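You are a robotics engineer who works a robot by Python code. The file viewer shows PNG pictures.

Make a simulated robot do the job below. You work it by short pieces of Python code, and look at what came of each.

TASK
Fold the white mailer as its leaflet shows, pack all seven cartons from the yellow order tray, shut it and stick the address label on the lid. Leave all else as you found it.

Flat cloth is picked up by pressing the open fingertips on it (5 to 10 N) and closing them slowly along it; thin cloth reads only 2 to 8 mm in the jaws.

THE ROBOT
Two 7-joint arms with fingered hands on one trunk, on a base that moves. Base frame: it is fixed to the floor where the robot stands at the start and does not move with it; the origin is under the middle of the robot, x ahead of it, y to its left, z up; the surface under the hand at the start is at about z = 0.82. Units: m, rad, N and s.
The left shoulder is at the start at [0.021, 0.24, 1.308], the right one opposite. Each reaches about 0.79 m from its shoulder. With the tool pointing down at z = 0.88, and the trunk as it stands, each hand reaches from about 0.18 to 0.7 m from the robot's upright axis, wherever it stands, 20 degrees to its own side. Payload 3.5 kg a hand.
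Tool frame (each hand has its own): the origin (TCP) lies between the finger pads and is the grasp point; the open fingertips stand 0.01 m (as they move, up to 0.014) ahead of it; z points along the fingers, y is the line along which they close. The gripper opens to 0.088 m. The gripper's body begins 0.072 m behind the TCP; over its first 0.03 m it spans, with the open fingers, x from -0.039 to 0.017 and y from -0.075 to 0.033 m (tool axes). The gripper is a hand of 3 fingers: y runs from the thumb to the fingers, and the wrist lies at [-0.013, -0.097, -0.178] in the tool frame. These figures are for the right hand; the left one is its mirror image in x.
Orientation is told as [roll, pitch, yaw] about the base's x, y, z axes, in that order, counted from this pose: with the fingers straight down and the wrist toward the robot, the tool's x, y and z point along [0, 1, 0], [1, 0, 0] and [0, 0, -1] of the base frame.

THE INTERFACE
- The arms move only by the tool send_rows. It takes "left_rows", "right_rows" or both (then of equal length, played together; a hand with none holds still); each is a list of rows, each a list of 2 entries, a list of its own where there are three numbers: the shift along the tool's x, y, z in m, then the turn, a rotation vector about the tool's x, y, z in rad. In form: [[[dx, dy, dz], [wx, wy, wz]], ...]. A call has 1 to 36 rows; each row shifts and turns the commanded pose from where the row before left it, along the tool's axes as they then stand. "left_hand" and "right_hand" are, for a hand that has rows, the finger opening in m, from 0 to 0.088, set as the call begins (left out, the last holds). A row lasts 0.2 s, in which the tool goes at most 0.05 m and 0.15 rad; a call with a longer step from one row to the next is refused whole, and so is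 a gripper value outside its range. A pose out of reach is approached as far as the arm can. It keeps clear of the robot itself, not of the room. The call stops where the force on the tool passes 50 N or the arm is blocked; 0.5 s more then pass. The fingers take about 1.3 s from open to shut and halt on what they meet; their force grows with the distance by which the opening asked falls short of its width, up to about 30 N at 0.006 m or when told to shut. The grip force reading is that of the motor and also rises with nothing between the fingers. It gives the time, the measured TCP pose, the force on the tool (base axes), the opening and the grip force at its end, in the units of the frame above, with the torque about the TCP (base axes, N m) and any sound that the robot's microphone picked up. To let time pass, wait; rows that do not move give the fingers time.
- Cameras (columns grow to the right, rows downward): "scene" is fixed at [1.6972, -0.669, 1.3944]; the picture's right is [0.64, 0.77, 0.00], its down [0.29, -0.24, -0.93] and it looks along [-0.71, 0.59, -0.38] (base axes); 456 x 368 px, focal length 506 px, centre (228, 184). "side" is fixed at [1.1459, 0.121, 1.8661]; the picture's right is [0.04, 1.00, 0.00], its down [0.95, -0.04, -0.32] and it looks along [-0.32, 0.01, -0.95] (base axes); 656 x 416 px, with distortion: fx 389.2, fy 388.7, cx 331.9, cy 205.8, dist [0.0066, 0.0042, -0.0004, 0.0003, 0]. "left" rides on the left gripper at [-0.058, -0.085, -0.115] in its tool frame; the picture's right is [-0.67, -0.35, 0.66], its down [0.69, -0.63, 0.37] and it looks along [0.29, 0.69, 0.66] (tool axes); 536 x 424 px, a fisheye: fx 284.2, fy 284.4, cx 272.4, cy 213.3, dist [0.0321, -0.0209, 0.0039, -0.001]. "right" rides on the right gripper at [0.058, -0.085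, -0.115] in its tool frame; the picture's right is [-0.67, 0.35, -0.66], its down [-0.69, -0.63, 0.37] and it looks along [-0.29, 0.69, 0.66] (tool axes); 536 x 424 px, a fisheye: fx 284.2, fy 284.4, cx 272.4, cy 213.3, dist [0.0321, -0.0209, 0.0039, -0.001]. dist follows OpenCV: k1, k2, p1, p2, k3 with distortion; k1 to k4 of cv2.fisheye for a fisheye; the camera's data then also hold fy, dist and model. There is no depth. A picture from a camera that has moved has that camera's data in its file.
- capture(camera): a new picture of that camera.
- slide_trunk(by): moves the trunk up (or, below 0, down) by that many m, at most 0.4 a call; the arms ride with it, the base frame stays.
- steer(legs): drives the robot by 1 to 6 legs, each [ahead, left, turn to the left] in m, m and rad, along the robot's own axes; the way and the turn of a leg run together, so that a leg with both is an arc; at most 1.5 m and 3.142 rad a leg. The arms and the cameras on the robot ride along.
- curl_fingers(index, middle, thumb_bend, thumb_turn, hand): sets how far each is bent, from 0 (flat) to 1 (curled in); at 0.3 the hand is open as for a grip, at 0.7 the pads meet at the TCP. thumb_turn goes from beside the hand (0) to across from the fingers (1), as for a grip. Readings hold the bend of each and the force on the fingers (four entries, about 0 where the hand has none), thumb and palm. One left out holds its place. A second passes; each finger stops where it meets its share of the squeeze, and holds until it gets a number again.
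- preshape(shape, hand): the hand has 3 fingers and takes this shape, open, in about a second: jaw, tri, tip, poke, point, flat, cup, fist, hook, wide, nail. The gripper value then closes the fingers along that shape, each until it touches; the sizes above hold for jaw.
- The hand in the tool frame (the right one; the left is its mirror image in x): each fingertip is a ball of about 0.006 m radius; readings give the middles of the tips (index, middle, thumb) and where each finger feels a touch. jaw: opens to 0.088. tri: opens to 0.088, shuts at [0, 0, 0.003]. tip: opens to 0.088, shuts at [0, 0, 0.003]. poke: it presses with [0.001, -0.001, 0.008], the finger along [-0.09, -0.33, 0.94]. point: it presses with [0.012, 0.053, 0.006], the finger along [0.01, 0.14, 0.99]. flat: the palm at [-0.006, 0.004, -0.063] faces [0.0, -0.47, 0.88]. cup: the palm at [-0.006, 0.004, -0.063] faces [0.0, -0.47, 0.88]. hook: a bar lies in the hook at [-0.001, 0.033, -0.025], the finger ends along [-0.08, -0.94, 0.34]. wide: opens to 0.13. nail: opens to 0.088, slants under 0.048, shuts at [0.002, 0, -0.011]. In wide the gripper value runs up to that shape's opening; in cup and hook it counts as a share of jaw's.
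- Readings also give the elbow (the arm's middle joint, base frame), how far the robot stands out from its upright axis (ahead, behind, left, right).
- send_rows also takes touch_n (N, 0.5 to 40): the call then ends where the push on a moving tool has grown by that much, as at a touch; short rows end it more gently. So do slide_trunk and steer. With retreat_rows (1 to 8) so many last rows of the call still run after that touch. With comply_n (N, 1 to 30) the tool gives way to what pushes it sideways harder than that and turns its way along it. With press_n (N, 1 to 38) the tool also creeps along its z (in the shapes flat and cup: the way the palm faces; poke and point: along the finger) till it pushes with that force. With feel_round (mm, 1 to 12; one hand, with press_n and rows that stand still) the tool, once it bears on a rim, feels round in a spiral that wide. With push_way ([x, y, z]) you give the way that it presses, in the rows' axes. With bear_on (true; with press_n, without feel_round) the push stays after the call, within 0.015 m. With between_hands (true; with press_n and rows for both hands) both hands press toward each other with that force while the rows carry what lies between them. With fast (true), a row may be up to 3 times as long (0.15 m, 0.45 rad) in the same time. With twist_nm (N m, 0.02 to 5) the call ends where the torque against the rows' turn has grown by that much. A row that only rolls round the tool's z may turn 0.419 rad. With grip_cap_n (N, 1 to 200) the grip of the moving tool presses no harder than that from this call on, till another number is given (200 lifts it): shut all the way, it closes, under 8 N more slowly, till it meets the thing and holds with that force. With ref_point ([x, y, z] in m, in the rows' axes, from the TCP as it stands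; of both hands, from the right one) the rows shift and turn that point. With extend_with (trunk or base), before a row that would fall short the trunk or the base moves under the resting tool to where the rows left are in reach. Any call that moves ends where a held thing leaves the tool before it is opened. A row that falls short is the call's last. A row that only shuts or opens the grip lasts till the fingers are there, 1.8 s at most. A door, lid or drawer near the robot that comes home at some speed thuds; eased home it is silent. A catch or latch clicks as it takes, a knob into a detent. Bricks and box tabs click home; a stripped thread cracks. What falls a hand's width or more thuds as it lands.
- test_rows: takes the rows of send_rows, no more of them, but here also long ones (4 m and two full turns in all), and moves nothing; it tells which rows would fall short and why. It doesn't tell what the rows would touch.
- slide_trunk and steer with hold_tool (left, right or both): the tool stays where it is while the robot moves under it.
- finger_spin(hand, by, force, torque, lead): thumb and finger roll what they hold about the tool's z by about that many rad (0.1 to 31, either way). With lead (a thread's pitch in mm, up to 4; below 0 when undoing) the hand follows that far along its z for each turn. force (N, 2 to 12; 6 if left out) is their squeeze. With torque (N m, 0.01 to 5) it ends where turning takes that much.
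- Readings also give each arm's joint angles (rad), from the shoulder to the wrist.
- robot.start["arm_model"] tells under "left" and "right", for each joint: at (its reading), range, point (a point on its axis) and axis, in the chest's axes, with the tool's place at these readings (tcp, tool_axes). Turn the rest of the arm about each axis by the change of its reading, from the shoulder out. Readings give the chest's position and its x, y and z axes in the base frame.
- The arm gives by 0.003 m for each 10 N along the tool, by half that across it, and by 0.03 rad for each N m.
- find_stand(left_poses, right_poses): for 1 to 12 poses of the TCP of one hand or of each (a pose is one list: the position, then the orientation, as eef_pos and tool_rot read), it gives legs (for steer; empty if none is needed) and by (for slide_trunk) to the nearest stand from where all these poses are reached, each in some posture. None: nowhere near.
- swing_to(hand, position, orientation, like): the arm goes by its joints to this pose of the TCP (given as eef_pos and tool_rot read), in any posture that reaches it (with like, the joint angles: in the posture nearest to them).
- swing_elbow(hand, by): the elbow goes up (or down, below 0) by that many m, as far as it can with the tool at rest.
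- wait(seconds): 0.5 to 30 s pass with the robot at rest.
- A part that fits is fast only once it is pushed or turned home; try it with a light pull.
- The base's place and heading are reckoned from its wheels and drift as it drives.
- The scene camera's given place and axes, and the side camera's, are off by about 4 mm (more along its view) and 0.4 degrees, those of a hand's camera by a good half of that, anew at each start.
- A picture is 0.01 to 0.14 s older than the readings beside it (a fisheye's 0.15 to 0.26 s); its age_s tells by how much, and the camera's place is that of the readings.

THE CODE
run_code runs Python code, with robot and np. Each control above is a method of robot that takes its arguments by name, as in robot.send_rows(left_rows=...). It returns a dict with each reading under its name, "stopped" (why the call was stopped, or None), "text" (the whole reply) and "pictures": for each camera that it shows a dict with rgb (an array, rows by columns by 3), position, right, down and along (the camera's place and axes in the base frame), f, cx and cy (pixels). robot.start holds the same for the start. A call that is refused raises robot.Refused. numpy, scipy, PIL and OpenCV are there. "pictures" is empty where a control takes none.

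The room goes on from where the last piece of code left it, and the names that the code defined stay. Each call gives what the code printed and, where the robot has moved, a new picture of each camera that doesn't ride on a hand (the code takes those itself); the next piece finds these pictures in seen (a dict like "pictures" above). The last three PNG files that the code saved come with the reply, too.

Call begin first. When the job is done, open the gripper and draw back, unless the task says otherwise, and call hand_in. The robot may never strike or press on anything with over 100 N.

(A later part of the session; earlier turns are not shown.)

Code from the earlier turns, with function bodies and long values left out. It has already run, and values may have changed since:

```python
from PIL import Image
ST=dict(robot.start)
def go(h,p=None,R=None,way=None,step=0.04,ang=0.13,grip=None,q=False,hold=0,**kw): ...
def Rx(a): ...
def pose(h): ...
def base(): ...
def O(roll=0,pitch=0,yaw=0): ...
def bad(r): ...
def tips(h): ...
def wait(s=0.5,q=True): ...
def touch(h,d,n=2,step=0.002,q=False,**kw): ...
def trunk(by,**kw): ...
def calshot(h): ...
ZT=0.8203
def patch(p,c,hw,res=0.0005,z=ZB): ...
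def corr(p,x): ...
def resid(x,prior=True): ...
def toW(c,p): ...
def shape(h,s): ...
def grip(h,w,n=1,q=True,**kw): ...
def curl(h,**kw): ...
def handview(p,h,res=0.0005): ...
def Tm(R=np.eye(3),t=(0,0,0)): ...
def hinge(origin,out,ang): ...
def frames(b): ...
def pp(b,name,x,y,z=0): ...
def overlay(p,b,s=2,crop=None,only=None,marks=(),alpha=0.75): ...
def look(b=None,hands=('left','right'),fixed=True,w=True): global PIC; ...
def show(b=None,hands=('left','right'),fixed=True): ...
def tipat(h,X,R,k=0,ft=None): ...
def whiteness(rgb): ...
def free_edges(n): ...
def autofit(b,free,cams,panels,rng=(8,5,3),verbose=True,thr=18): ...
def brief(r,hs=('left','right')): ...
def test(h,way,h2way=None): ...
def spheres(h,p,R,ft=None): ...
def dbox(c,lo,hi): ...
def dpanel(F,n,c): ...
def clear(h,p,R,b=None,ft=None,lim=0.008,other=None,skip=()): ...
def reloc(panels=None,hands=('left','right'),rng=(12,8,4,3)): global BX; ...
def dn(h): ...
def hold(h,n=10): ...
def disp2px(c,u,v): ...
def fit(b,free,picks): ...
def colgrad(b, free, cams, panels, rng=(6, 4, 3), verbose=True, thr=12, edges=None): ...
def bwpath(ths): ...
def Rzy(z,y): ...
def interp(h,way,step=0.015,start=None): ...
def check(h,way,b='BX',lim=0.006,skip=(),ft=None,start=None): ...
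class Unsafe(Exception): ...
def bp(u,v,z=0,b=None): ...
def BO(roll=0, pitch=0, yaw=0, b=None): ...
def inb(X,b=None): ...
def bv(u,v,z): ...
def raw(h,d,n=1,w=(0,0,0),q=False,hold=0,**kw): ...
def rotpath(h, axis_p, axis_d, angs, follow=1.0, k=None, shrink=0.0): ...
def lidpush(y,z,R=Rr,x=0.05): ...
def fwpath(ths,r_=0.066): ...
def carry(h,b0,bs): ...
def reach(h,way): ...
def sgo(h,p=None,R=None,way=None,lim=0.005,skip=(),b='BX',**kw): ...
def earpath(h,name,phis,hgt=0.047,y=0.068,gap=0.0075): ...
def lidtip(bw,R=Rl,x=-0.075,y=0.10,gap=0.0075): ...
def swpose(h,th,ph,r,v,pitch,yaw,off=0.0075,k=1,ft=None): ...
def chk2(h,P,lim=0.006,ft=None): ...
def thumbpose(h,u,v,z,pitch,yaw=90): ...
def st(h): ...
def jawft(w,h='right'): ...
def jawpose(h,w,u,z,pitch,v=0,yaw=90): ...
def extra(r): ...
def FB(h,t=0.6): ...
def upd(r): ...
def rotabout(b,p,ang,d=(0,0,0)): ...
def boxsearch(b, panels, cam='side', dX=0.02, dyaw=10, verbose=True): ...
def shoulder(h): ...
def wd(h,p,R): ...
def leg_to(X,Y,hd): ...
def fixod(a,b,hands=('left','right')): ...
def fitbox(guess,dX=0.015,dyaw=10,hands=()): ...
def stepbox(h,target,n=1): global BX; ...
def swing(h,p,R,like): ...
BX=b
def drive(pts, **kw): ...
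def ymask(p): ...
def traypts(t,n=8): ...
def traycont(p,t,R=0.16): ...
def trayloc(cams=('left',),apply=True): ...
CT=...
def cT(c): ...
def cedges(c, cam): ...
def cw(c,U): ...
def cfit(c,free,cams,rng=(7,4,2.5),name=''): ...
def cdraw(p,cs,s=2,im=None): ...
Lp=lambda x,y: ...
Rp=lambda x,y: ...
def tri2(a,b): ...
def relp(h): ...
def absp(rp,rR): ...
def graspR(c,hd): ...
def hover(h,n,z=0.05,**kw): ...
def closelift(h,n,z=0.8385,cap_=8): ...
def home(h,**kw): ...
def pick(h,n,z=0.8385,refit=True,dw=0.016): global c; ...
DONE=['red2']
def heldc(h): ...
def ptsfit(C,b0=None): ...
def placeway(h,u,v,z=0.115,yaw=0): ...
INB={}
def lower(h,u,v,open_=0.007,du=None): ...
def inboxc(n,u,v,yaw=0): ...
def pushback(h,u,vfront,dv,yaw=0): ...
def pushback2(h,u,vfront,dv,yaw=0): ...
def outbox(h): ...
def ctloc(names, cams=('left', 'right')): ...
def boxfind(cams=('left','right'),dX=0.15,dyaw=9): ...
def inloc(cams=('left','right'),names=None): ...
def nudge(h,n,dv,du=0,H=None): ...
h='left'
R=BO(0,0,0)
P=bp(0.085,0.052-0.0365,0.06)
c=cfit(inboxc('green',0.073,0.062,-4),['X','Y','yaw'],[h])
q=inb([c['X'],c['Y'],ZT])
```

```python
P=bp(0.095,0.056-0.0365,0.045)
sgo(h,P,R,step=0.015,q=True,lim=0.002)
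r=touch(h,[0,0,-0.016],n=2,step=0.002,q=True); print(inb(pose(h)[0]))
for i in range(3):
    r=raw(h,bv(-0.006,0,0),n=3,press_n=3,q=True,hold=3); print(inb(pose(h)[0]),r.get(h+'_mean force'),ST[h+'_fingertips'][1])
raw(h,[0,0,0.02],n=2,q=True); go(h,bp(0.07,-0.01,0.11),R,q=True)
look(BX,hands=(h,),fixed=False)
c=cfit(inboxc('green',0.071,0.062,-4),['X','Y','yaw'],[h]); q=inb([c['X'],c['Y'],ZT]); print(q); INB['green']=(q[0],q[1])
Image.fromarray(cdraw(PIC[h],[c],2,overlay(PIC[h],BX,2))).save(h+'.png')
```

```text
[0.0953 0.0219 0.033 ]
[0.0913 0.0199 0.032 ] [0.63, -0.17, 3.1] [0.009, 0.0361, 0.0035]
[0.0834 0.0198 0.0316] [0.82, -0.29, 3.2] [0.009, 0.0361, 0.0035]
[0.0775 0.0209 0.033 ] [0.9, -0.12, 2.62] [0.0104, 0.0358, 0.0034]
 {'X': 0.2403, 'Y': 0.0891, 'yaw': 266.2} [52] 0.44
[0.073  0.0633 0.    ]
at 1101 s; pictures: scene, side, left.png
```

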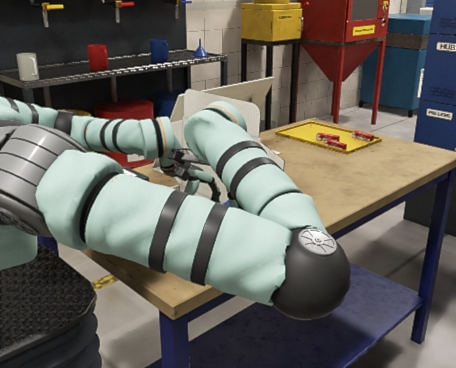

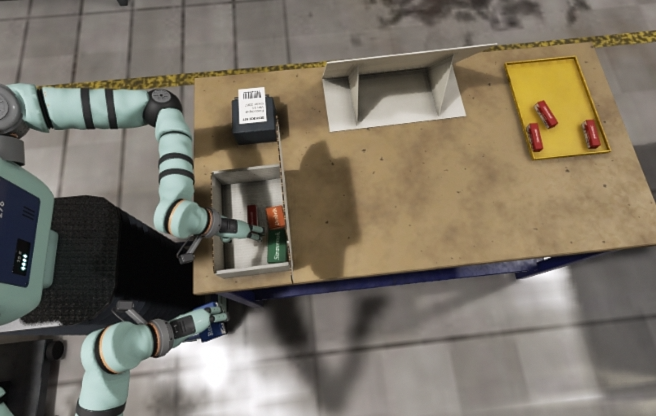

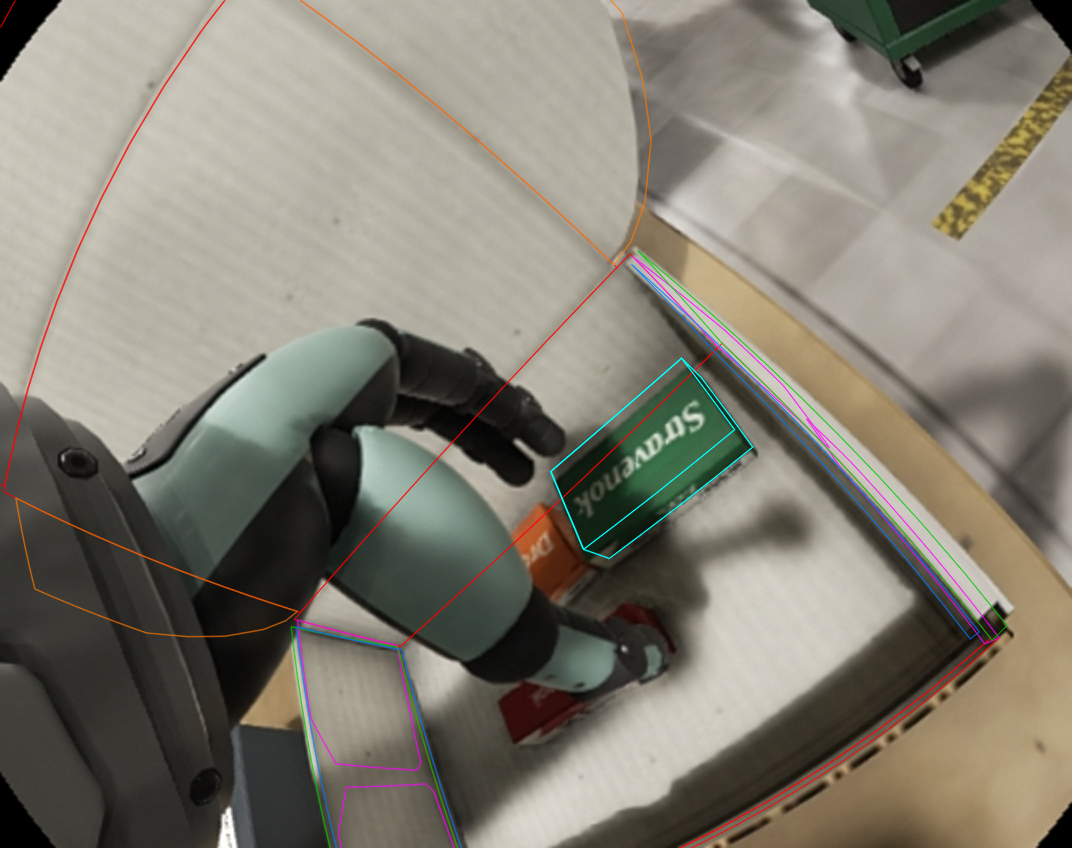

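```python
outbox('left')
drive([(-0.32,0.22,0)])
look(BX,fixed=False)
b=boxfind(dX=0.016,dyaw=1.5); fixod(BX,b)
h='right'
P,R=placeway(h,-0.079,0.037)
print(check(h,[(P,R),(np.r_[P[:2],0.838],R)]),reach(h,[(P,R),(np.r_[P[:2],0.835],R)]))
sgo(h,way=[(bp(0.0,0.0,0.17),R),(P,R)],step=0.025,ang=0.08,lim=0.003)
look(BX,hands=('left','right'),fixed=False)
for n in INB:
    for cam in ('left','right'):
        c=cfit(inboxc(n,*INB[n]),['X','Y','yaw'],[cam],name=n); print(cam,inb([c['X'],c['Y'],ZT]))
```

```text
t=1105 base [-0.322  0.222] 0.8 None []
[1.63144e+02 1.76000e-01 1.61000e-01 2.69360e+02]
[1.64578e+02 1.78000e-01 1.55000e-01 2.71610e+02]
{'X': 0.1784, 'Y': 0.1553, 'yaw': 271.5} n [70, 75] med 0.55
base [-0.3243  0.2337  0.0026]
{'idx/bw': 6, 'mid/bw': 6, 'midT/base': 5, 'thmT/base': 5} None
t=1108.3 stop=None
 r p=[0.2153, 0.2406, 0.9352] rpy=[-0.1, -0.2, 1.1] F=[0.1, 0.1, -0.3] w=0.0382 g=7.5 ff=[4.2, 3.3, 0.0, 0.0, 7.5, 0.1] q=[1.19, 0.41, -1.01, 1.61, 1.13, -1.87, 1.83] el=[0.01, -0.04, 1.08]
orange {'X': 0.2316, 'Y': 0.1748, 'yaw': 276.2} [43] 0.19
left [-0.0128  0.056   0.    ]
orange {'X': 0.2313, 'Y': 0.1756, 'yaw': 268.9} [27] 0.75
right [-0.0136  0.0557  0.    ]
red2 {'X': 0.1677, 'Y': 0.171, 'yaw': 270.7} [52] 0.25
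left [-0.01  -0.008  0.   ]
red2 {'X': 0.18, 'Y': 0.1754, 'yaw': 269.2} [17] 0.15
right [-0.0142  0.0043  0.    ]
green {'X': 0.2309, 'Y': 0.0926, 'yaw': 264.5} [51] 0.49
left [0.0694 0.054  0.    ]
green {'X': 0.2376, 'Y': 0.0887, 'yaw': 273.0} [27] 0.51
right [0.0733 0.0607 0.    ]
at 1109 s; pictures: scene, side, left.png, right.png
```

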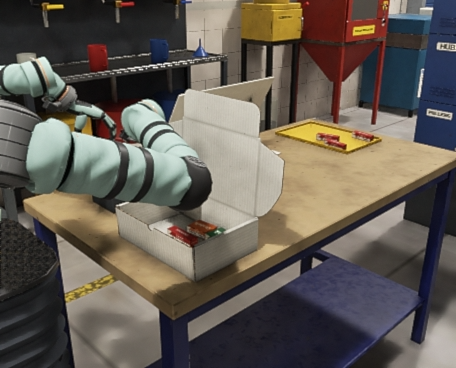

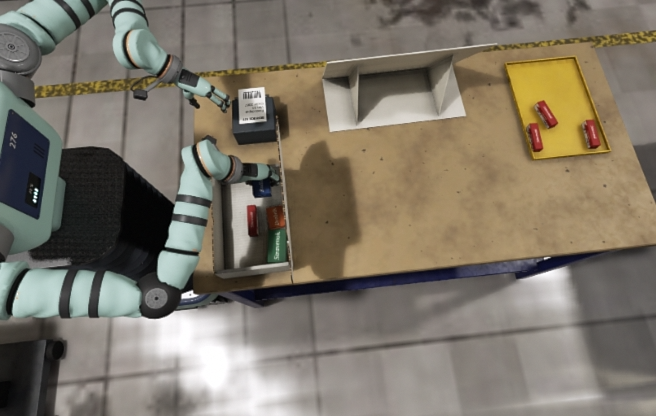

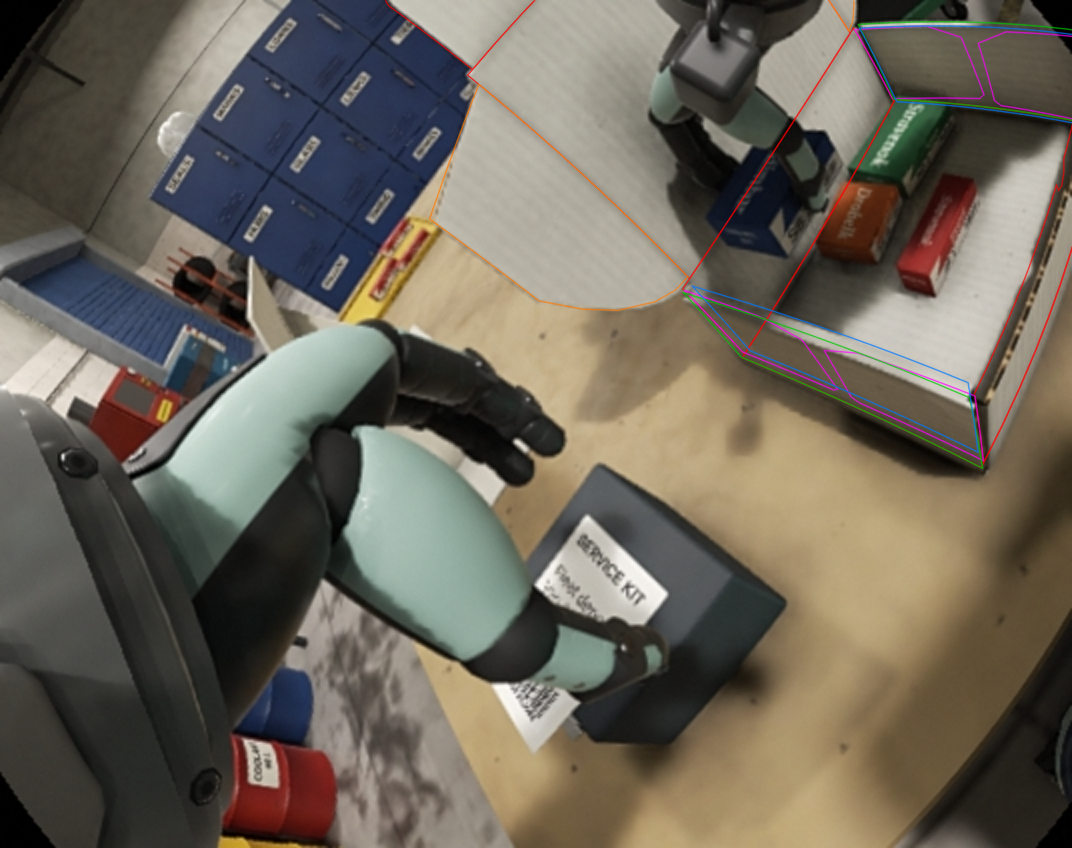

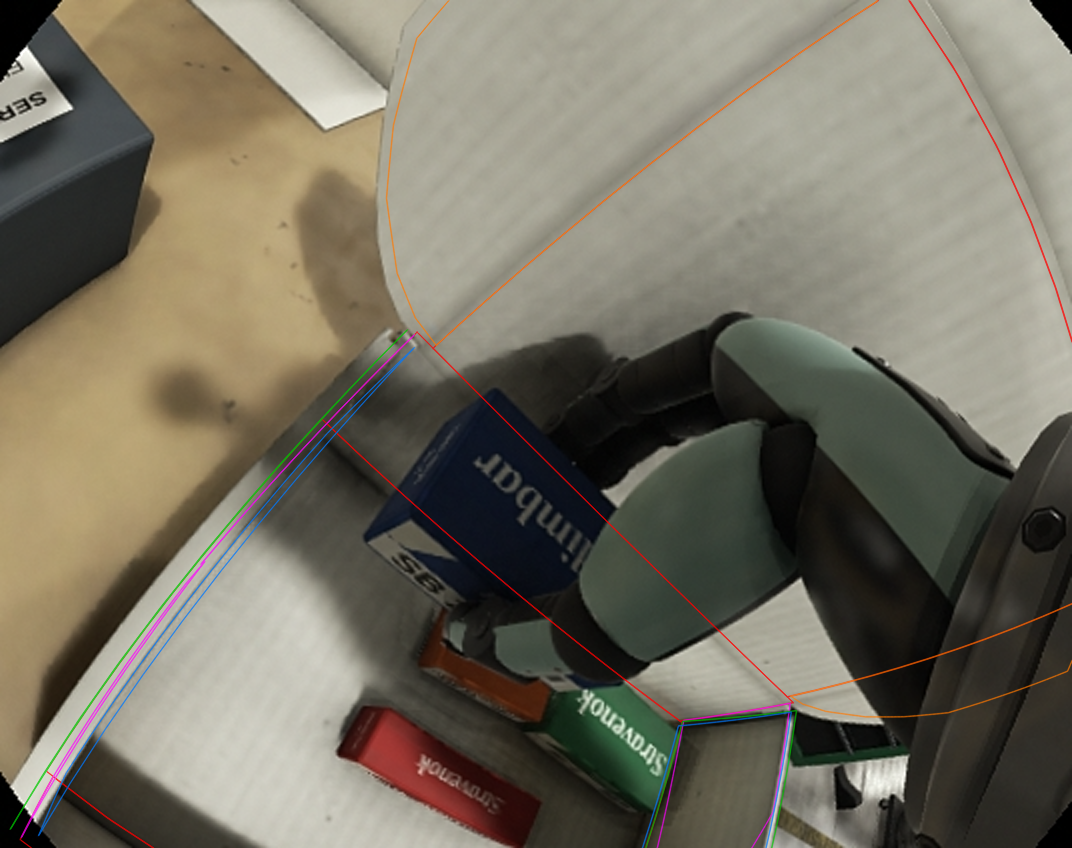

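```python
q=bp(-0.004,-0.005); fixod(BX,dict(BX,X=q[0],Y=q[1]))
INB.update(orange=(-0.009,0.061),red2=(-0.006,-0.003),green=(0.0735,0.060))
lower('right',-0.0795,0.036,open_=0.004)
look(BX,hands=('right',),fixed=False)
nudge('right','blue',0.025,du=0.002)
```

```text
base [-0.3192  0.2298  0.0026]
blue {'X': 0.2175, 'Y': 0.2347, 'yaw': 89.5} [32] 0.3
held at [-0.073   0.0427  0.    ] model [-0.075   0.0431  0.    ]
t=1115.6 stop=stopped in row 13 (right hand): the force on the tool changed by as much as was asked; the
 r p=[0.212, 0.244, 0.8363] rpy=[-0.1, -0.2, 1.1] F=[-0.3, -0.7, 0.2] w=0.0376 g=8.3 ff=[4.8, 2.3, 0.0, 0.1, 7.3, 0.1] q=[1.06, 0.34, -1.13, 1.48, 0.87, -1.63, 1.78] el=[-0.0, -0.04, 1.03]
z 0.8363 expected 0.8373999999999999
0.0484 [0.1, 0.0, 0.0, 0.0, 0.1, 0.0]
blue {'X': 0.2101, 'Y': 0.2383, 'yaw': 268.9} [58] 0.78
-0.0766 0.0354
t=1128.1 stop=None
 r p=[0.1697, 0.2394, 0.8366] rpy=[-0.0, 0.2, 0.9] F=[-0.5, -0.6, 0.6] w=0.0297 g=0.1 ff=[0.1, 0.3, 0.0, 0.0, 0.0, 0.1] q=[1.02, 0.38, -1.16, 1.65, 0.89, -1.76, 1.92] el=[-0.01, -0.05, 1.02]
blue {'X': 0.2345, 'Y': 0.2388, 'yaw': 277.0} [47] 0.42
[-0.0768  0.0598  0.    ]
at 1130 s; pictures: scene, side, held.png, right.png
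```

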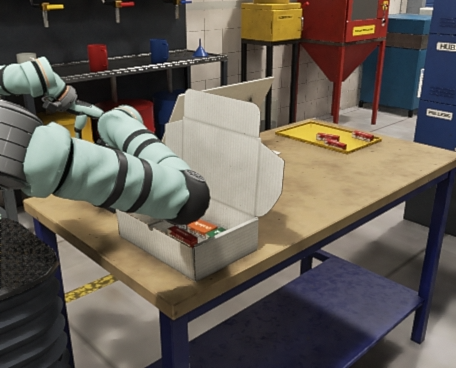

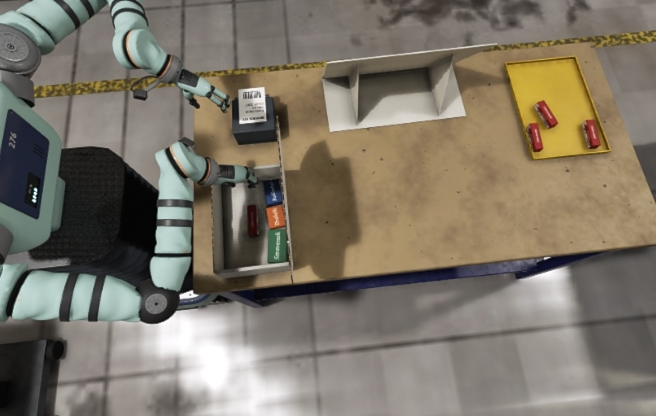

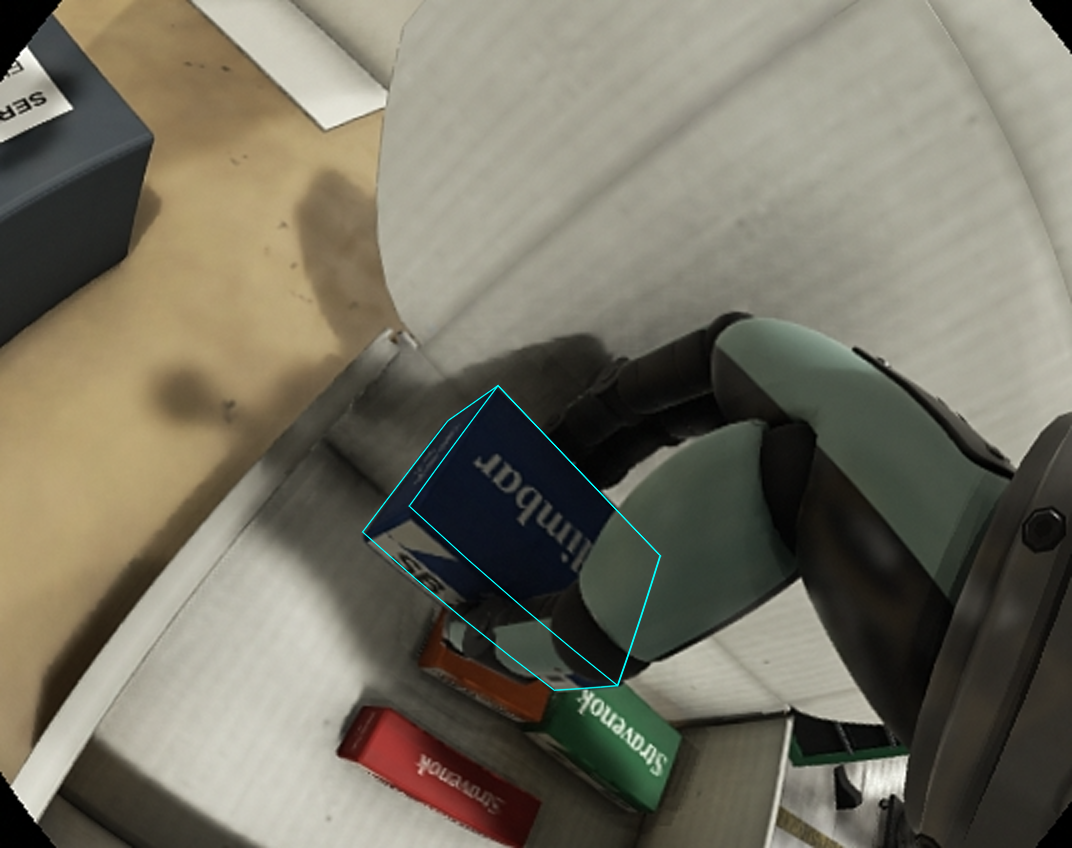

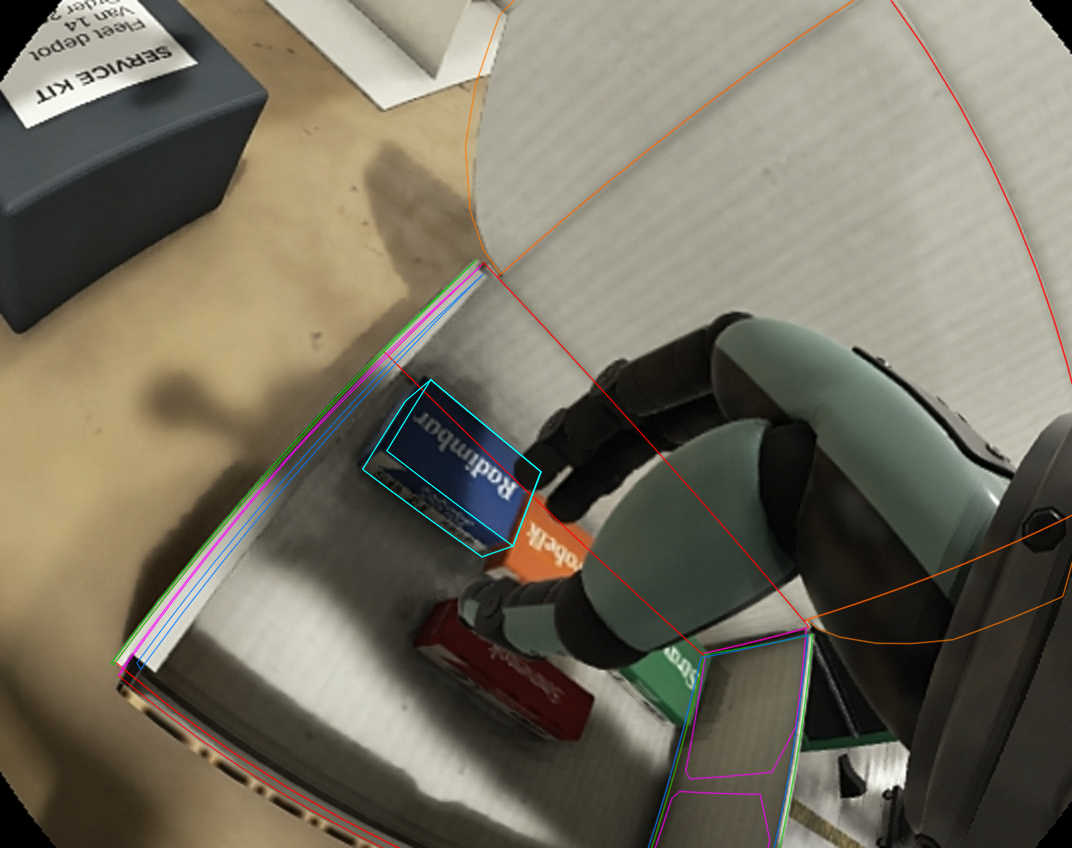

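```python
h='right'; R=BO(0,0,0)
sgo(h,bp(-0.006,0.0,0.10),R,grip=0.036,q=True)
look(BX,hands=(h,),fixed=False)
C={}
for n in INB:
    c=cfit(inboxc(n,*INB[n]),['X','Y','yaw'],[h],name=n); C[n]=c; print(inb([c['X'],c['Y'],ZT]))
Image.fromarray(cdraw(PIC[h],list(C.values()),2,overlay(PIC[h],BX,2))).save(h+'.png')
```

```text
orange {'X': 0.2359, 'Y': 0.171, 'yaw': 275.5} [47] 0.29
[-0.009   0.0602  0.    ]
red2 {'X': 0.1719, 'Y': 0.1674, 'yaw': 270.5} [46] 0.22
[-0.0063 -0.0038  0.    ]
green {'X': 0.2336, 'Y': 0.0891, 'yaw': 269.8} [28] 0.62
[0.0729 0.0566 0.    ]
blue {'X': 0.2341, 'Y': 0.2428, 'yaw': 276.7} [57] 0.27
[-0.0808  0.0595  0.    ]
at 1132 s; pictures: scene, side, right.png
```

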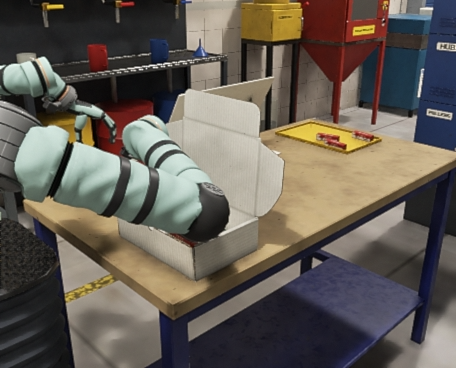

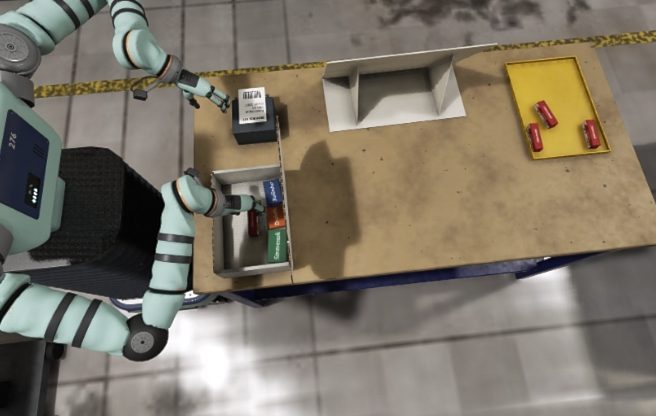

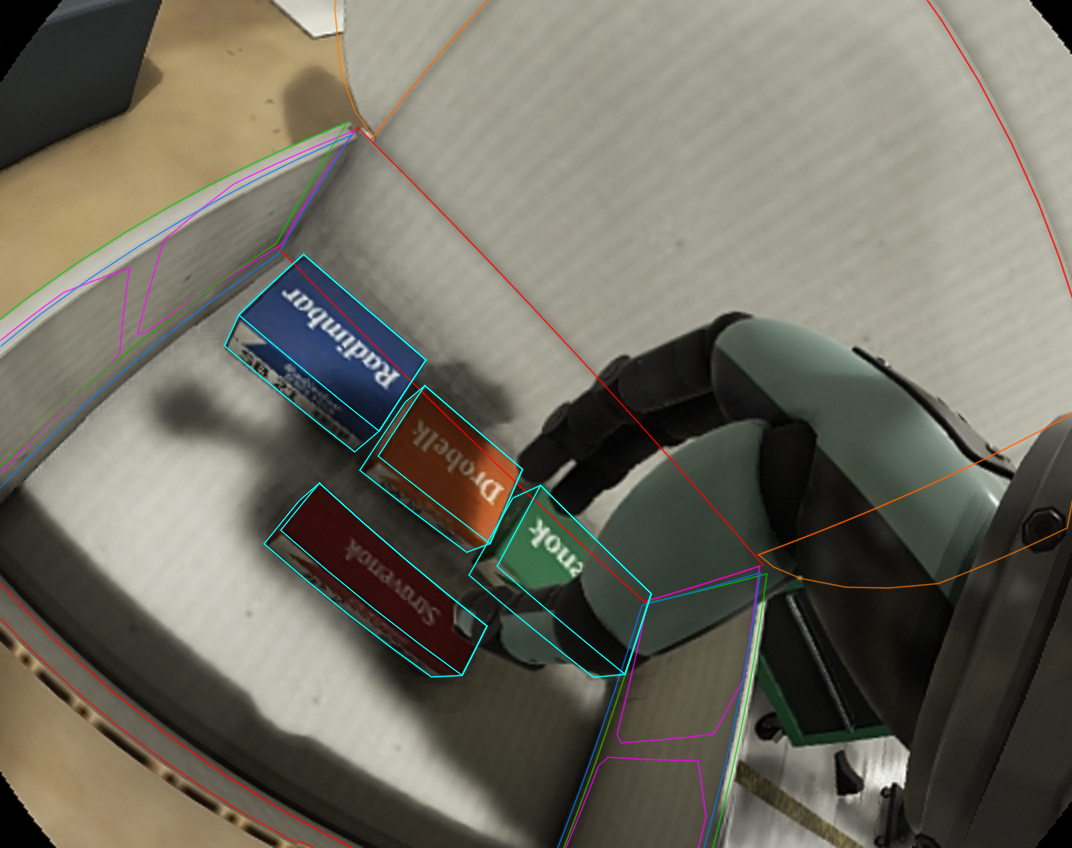

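```python
INB.update(blue=(-0.0795,0.0595),orange=(-0.009,0.0602))
P=bp(-0.0063,-0.0035,0.04)+R[:,0]*0.001
go(h,P,R,grip=0.033,step=0.012,q=True)
r=go(h,np.r_[P[:2],0.840],R,step=0.003,touch_n=2.5)
if r['stopped']: raise Unsafe('touch')
grip(h,0.0,n=4,grip_cap_n=6); wait(0.5); print(ST[h+'_gripper_width'],ST[h+'_finger forces'])
raw(h,[0,0,0.004],q=True); r=raw(h,bv(-0.041,0.003,0),n=6)
r=touch(h,[0,0,-0.005],n=1.5)
grip(h,0.029,n=4); wait(0.5)
raw(h,[0,0,0.03],n=6,q=True); raw(h,[0,0,0.06],n=3,q=True)
look(BX,hands=(h,),fixed=False)
c=cfit(inboxc('red2',-0.047,0),['X','Y','yaw'],[h]); q=inb([c['X'],c['Y'],ZT]); print(q); INB['red2']=(q[0],q[1])
Image.fromarray(cdraw(PIC[h],[c],2,overlay(PIC[h],BX,2))).save(h+'.png')
```

```text
t=1135.2 stop=None
 r p=[0.1712, 0.1691, 0.8395] rpy=[0.2, -0.2, 1.2] F=[-0.3, 0.0, 0.5] w=0.0339 g=0.0 ff=[0.0, 0.1, 0.0, 0.0, 0.0, 0.0] q=[0.91, 0.57, -1.08, 1.81, 0.88, -1.71, 1.82] el=[-0.03, -0.11, 1.02]
0.02 [3.0, 2.7, 0.1, 0.0, 5.7, 0.0]
t=1139.8 stop=None
 r p=[0.1732, 0.2113, 0.8449] rpy=[0.3, -0.1, 1.0] F=[-0.3, -0.4, -0.3] w=0.0200 g=5.8 ff=[3.1, 2.7, 0.0, 0.0, 5.7, 0.0] q=[0.97, 0.46, -1.1, 1.73, 0.89, -1.77, 1.86] el=[-0.02, -0.08, 1.02]
t=1140.8 stop=None
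 r p=[0.1749, 0.2088, 0.8401] rpy=[0.3, -0.1, 1.0] F=[-0.1, -0.8, 0.3] w=0.0201 g=6.1 ff=[3.1, 2.7, 0.0, 0.0, 5.7, 0.0] q=[0.96, 0.46, -1.1, 1.72, 0.88, -1.75, 1.86] el=[-0.02, -0.08, 1.02]
 {'X': 0.173, 'Y': 0.2085, 'yaw': 269.6} [50] 0.2
[-0.0474 -0.0021  0.    ]
at 1146 s; pictures: scene, side, right.png
```

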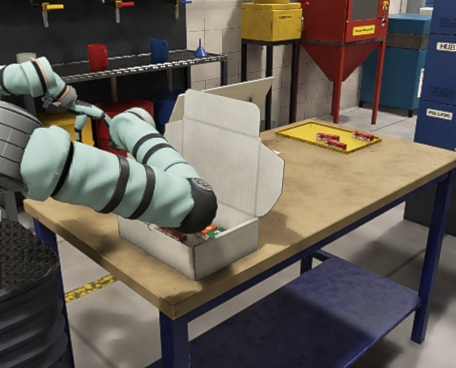

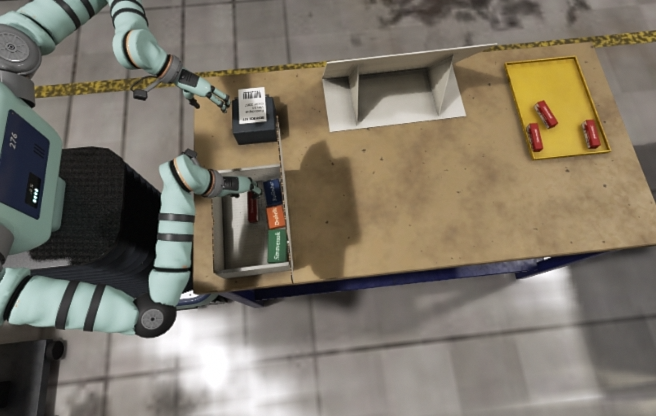

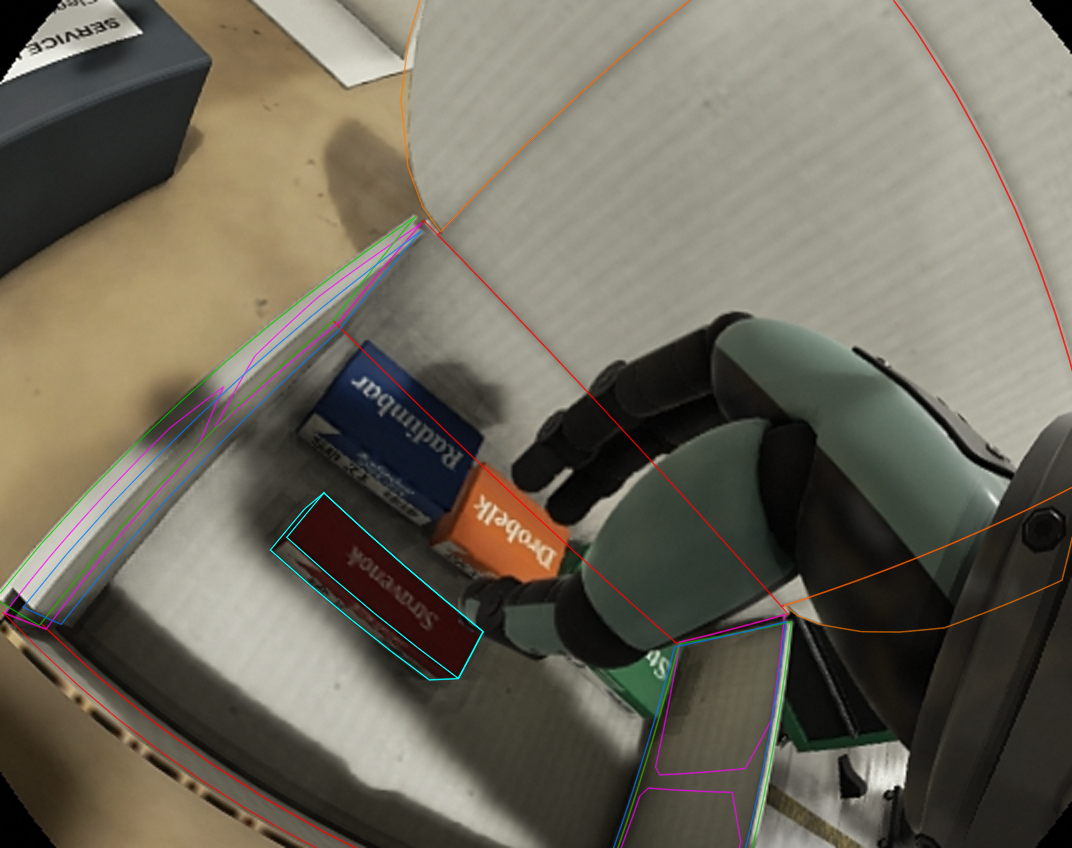

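```python
outbox('right')
def totray(Y):
    drive([(-0.50,base()[1],0),(-0.50,1.32,0),(1.62,1.28,-110)])
    look(None,hands=('left','right'),fixed=False); trayloc(('left',))
    drive([(1.72,1.2,180),(1.72,0.47,180)])
    look(None,hands=('left','right'),fixed=False); trayloc(('left','right'))
    drive([(1.625,Y,180)])
    look(None,hands=('left','right'),fixed=False)
    ctloc([k for k in CT if k not in DONE])
totray(0.38)
```

```text
t=1151 base [-0.496  0.227] -0.3 None []
t=1157 base [-0.509  1.324] -0.2 None []
t=1172 base [1.646 1.282] -108.1 None []
tray seen 1131 400 251 349 1.0
base [ 1.642   1.3044 -1.9069]
t=1177 base [1.718 1.199] -178.1 None []
t=1181 base [1.72 0.46] -180.0 None []
tray seen 1127 408 245 349 0.6
base [ 1.7011  0.4769 -3.1565]
t=1184 base [1.626 0.382] -180.1 None []
red1 {'X': 1.1791, 'Y': 0.322, 'yaw': 84.7} [50, 58] 0.59
red3 {'X': 1.0662, 'Y': 0.401, 'yaw': 103.9} [59, 55] 0.27
red4 {'X': 1.0101, 'Y': 0.3308, 'yaw': 84.6} [58, 60] 0.49
[[ 1.500e-03  2.300e-03  1.692e-01]
 [ 5.000e-04  7.000e-04 -1.270e-01]
 [-9.000e-04  2.000e-03 -6.147e-01]]
base [ 1.6257  0.38   -3.1435]
at 1184 s; pictures: scene, side, left.png, right.png
```

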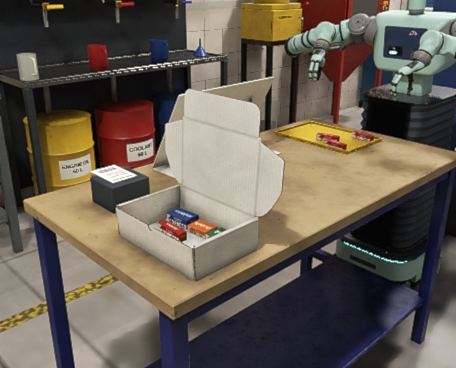

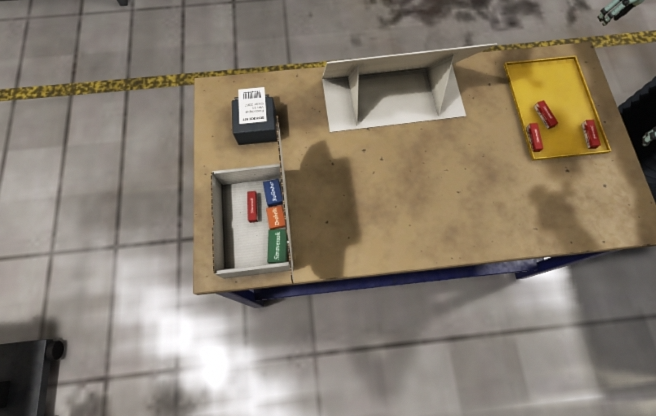

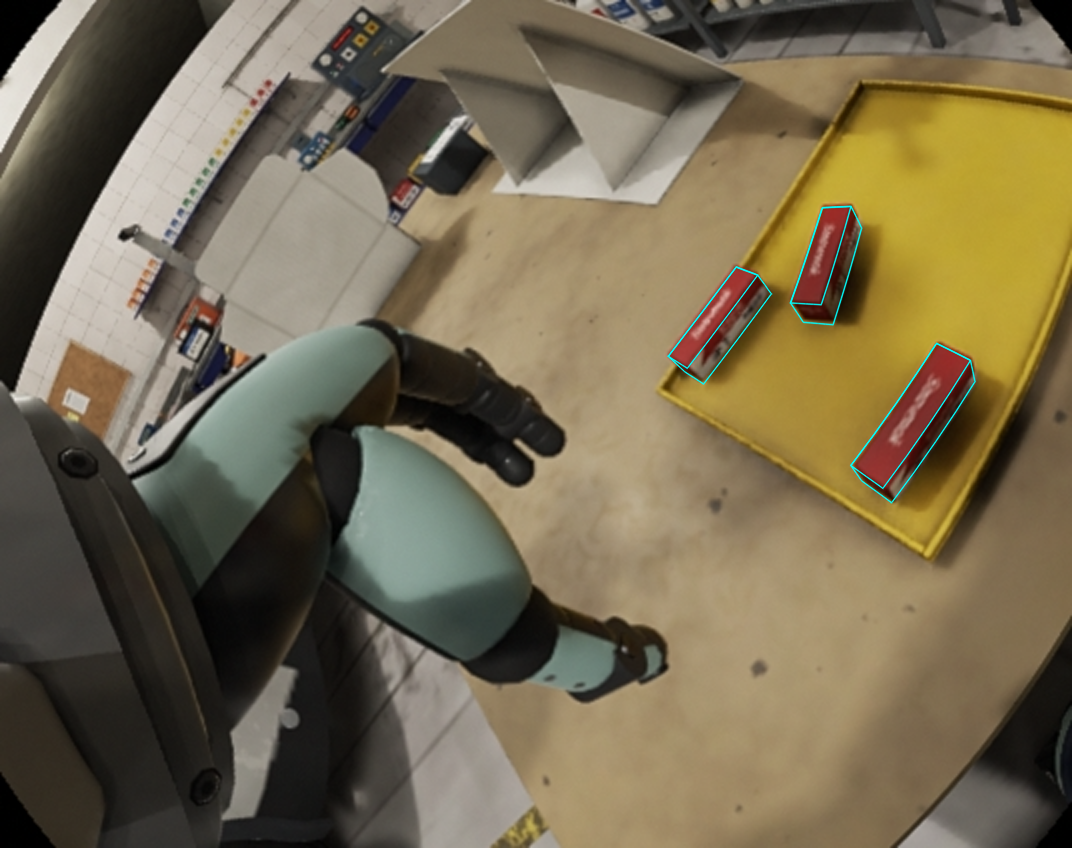

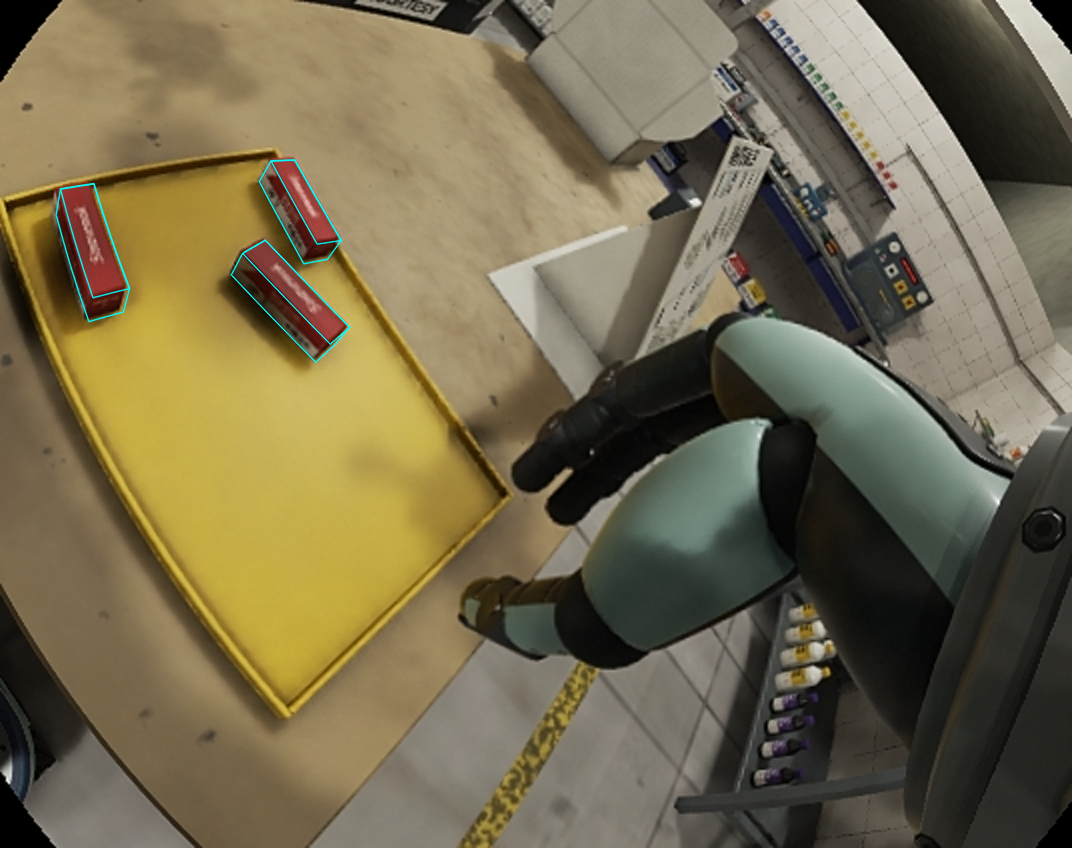

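```python
pick('right','red3',z=0.8385,dw=0.014)
home('right',b=None)
pick('left','red1',z=0.8385,dw=0.014)
home('left',b=None)
look(None,hands=('left','right'),fixed=False)
for h in ('left','right'): Image.fromarray(cdraw(PIC[h],[heldc(h),CT['red4']],2)).save(h+'.png')
print(ST['left_gripper_width'],ST['right_gripper_width'])
```

```text
red3 {'X': 1.0685, 'Y': 0.3987, 'yaw': 104.0} [56] 0.32
red3 w 0.0191 [4.9, 3.0, 0.0, 0.1, 7.6, 0.0] [[0.0043, 0.0153, 0.003], [-0.0087, 0.0152, 0.0046], [0.0007, -0.0171, 0.0021]] z 0.8372
lifted w 0.0191 [4.8, 2.8, 0.0, 0.0, 7.5, 0.1] F [0.01, -0.29, -0.08] [0.19, -0.02, -0.67]
red1 {'X': 1.1768, 'Y': 0.3182, 'yaw': 85.3} [47] 0.28
red1 w 0.0199 [4.5, 2.8, 0.0, 0.0, 7.4, 0.1] [[-0.0045, 0.0148, 0.0026], [0.0094, 0.0148, 0.0028], [0.0003, -0.0169, 0.0018]] z 0.8393
lifted w 0.0199 [4.3, 3.7, 0.1, 0.1, 8.0, 0.1] F [0.26, -0.01, -0.04] [-0.35, 0.11, -0.43]
0.0207 0.0182
at 1213 s; pictures: scene, side, left.png, right.png
```

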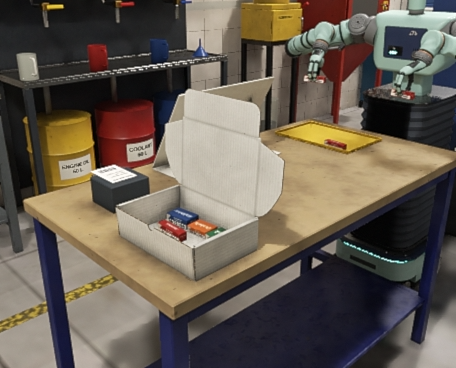

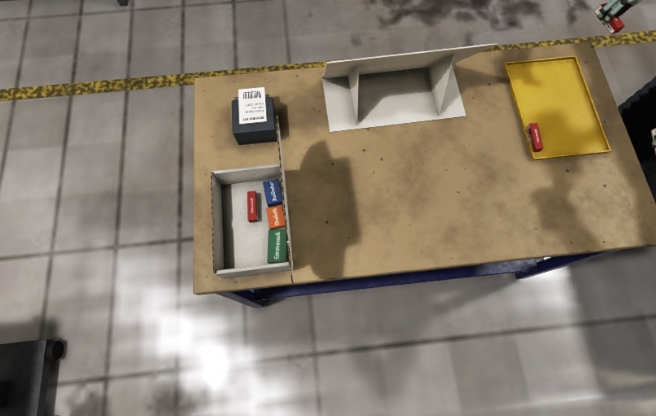

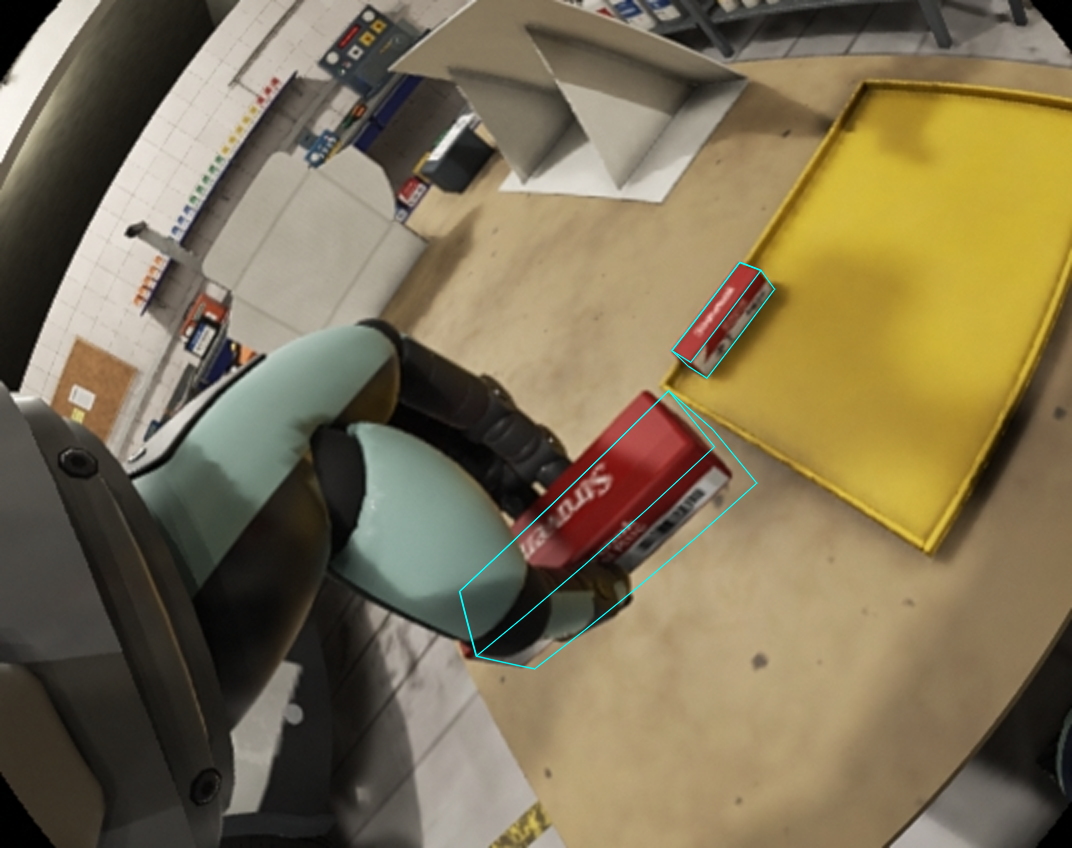

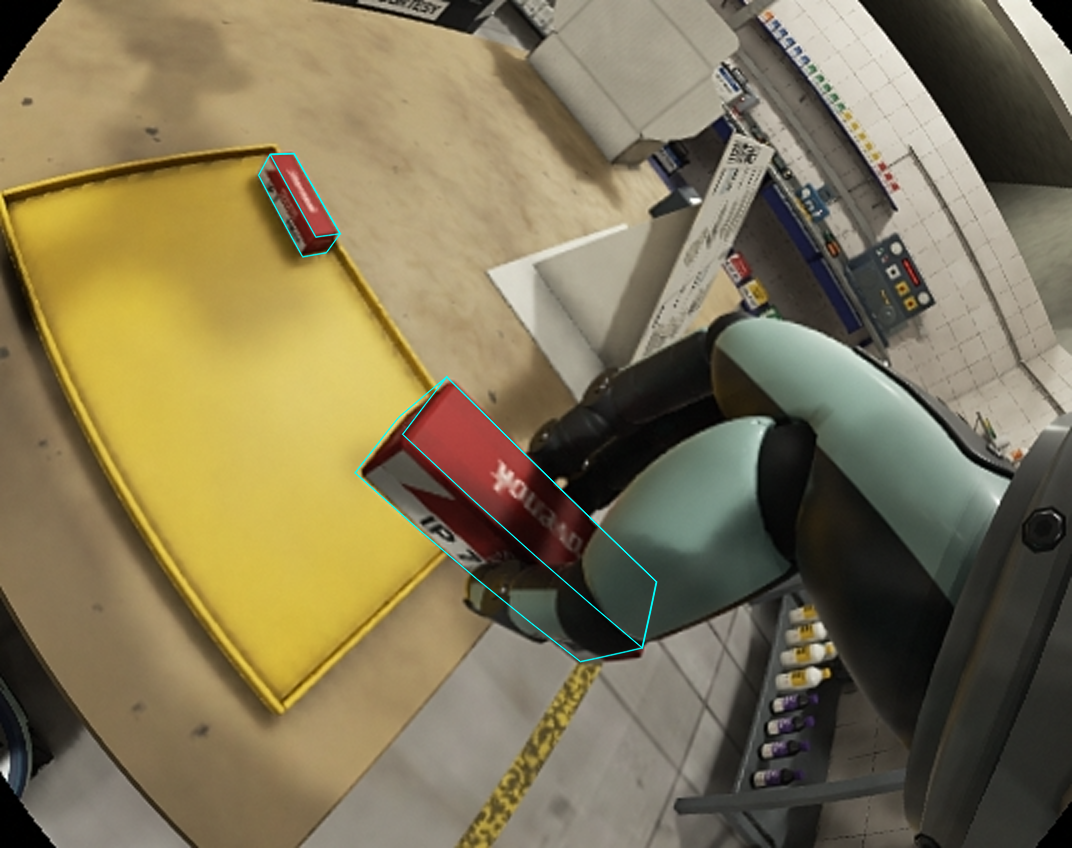

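```python
def tobox(Y=0.16):
    drive([(1.72,base()[1],180),(1.72,1.32,-90)]); drive([(1.72,1.32,0)])
    x,y,a=base(); fixod(dict(X=x,Y=y,yaw=5.0),dict(X=x,Y=y,yaw=0),hands=())
    drive([(1.72,1.34,0),(-0.55,1.34,0),(-0.55,0.17,0)])
    look(BX,fixed=False); print(ST['left_gripper_width'],ST['right_gripper_width'])
    return boxfind()
b=tobox()
```

```text
t=1215 base [1.717 0.379] -180.4 None []
t=1223 base [1.717 1.335] -91.6 None []
t=1228 base [1.715 1.321] -2.7 None []
base [1.7148 1.3212 0.0398]
t=1230 base [1.723 1.34 ] 0.1 None []
t=1241 base [-0.559  1.364] -2.4 None []
t=1247 base [-0.568  0.162] -1.3 None []
0.0198 0.0175
[2.28065e+02 1.14000e-01 1.39000e-01 2.67860e+02]
[2.43882e+02 1.14000e-01 1.41000e-01 2.67860e+02]
{'X': 0.1134, 'Y': 0.1408, 'yaw': 268.0} n [121, 118] med 0.78
at 1248 s; pictures: scene, side, left.png, right.png
```

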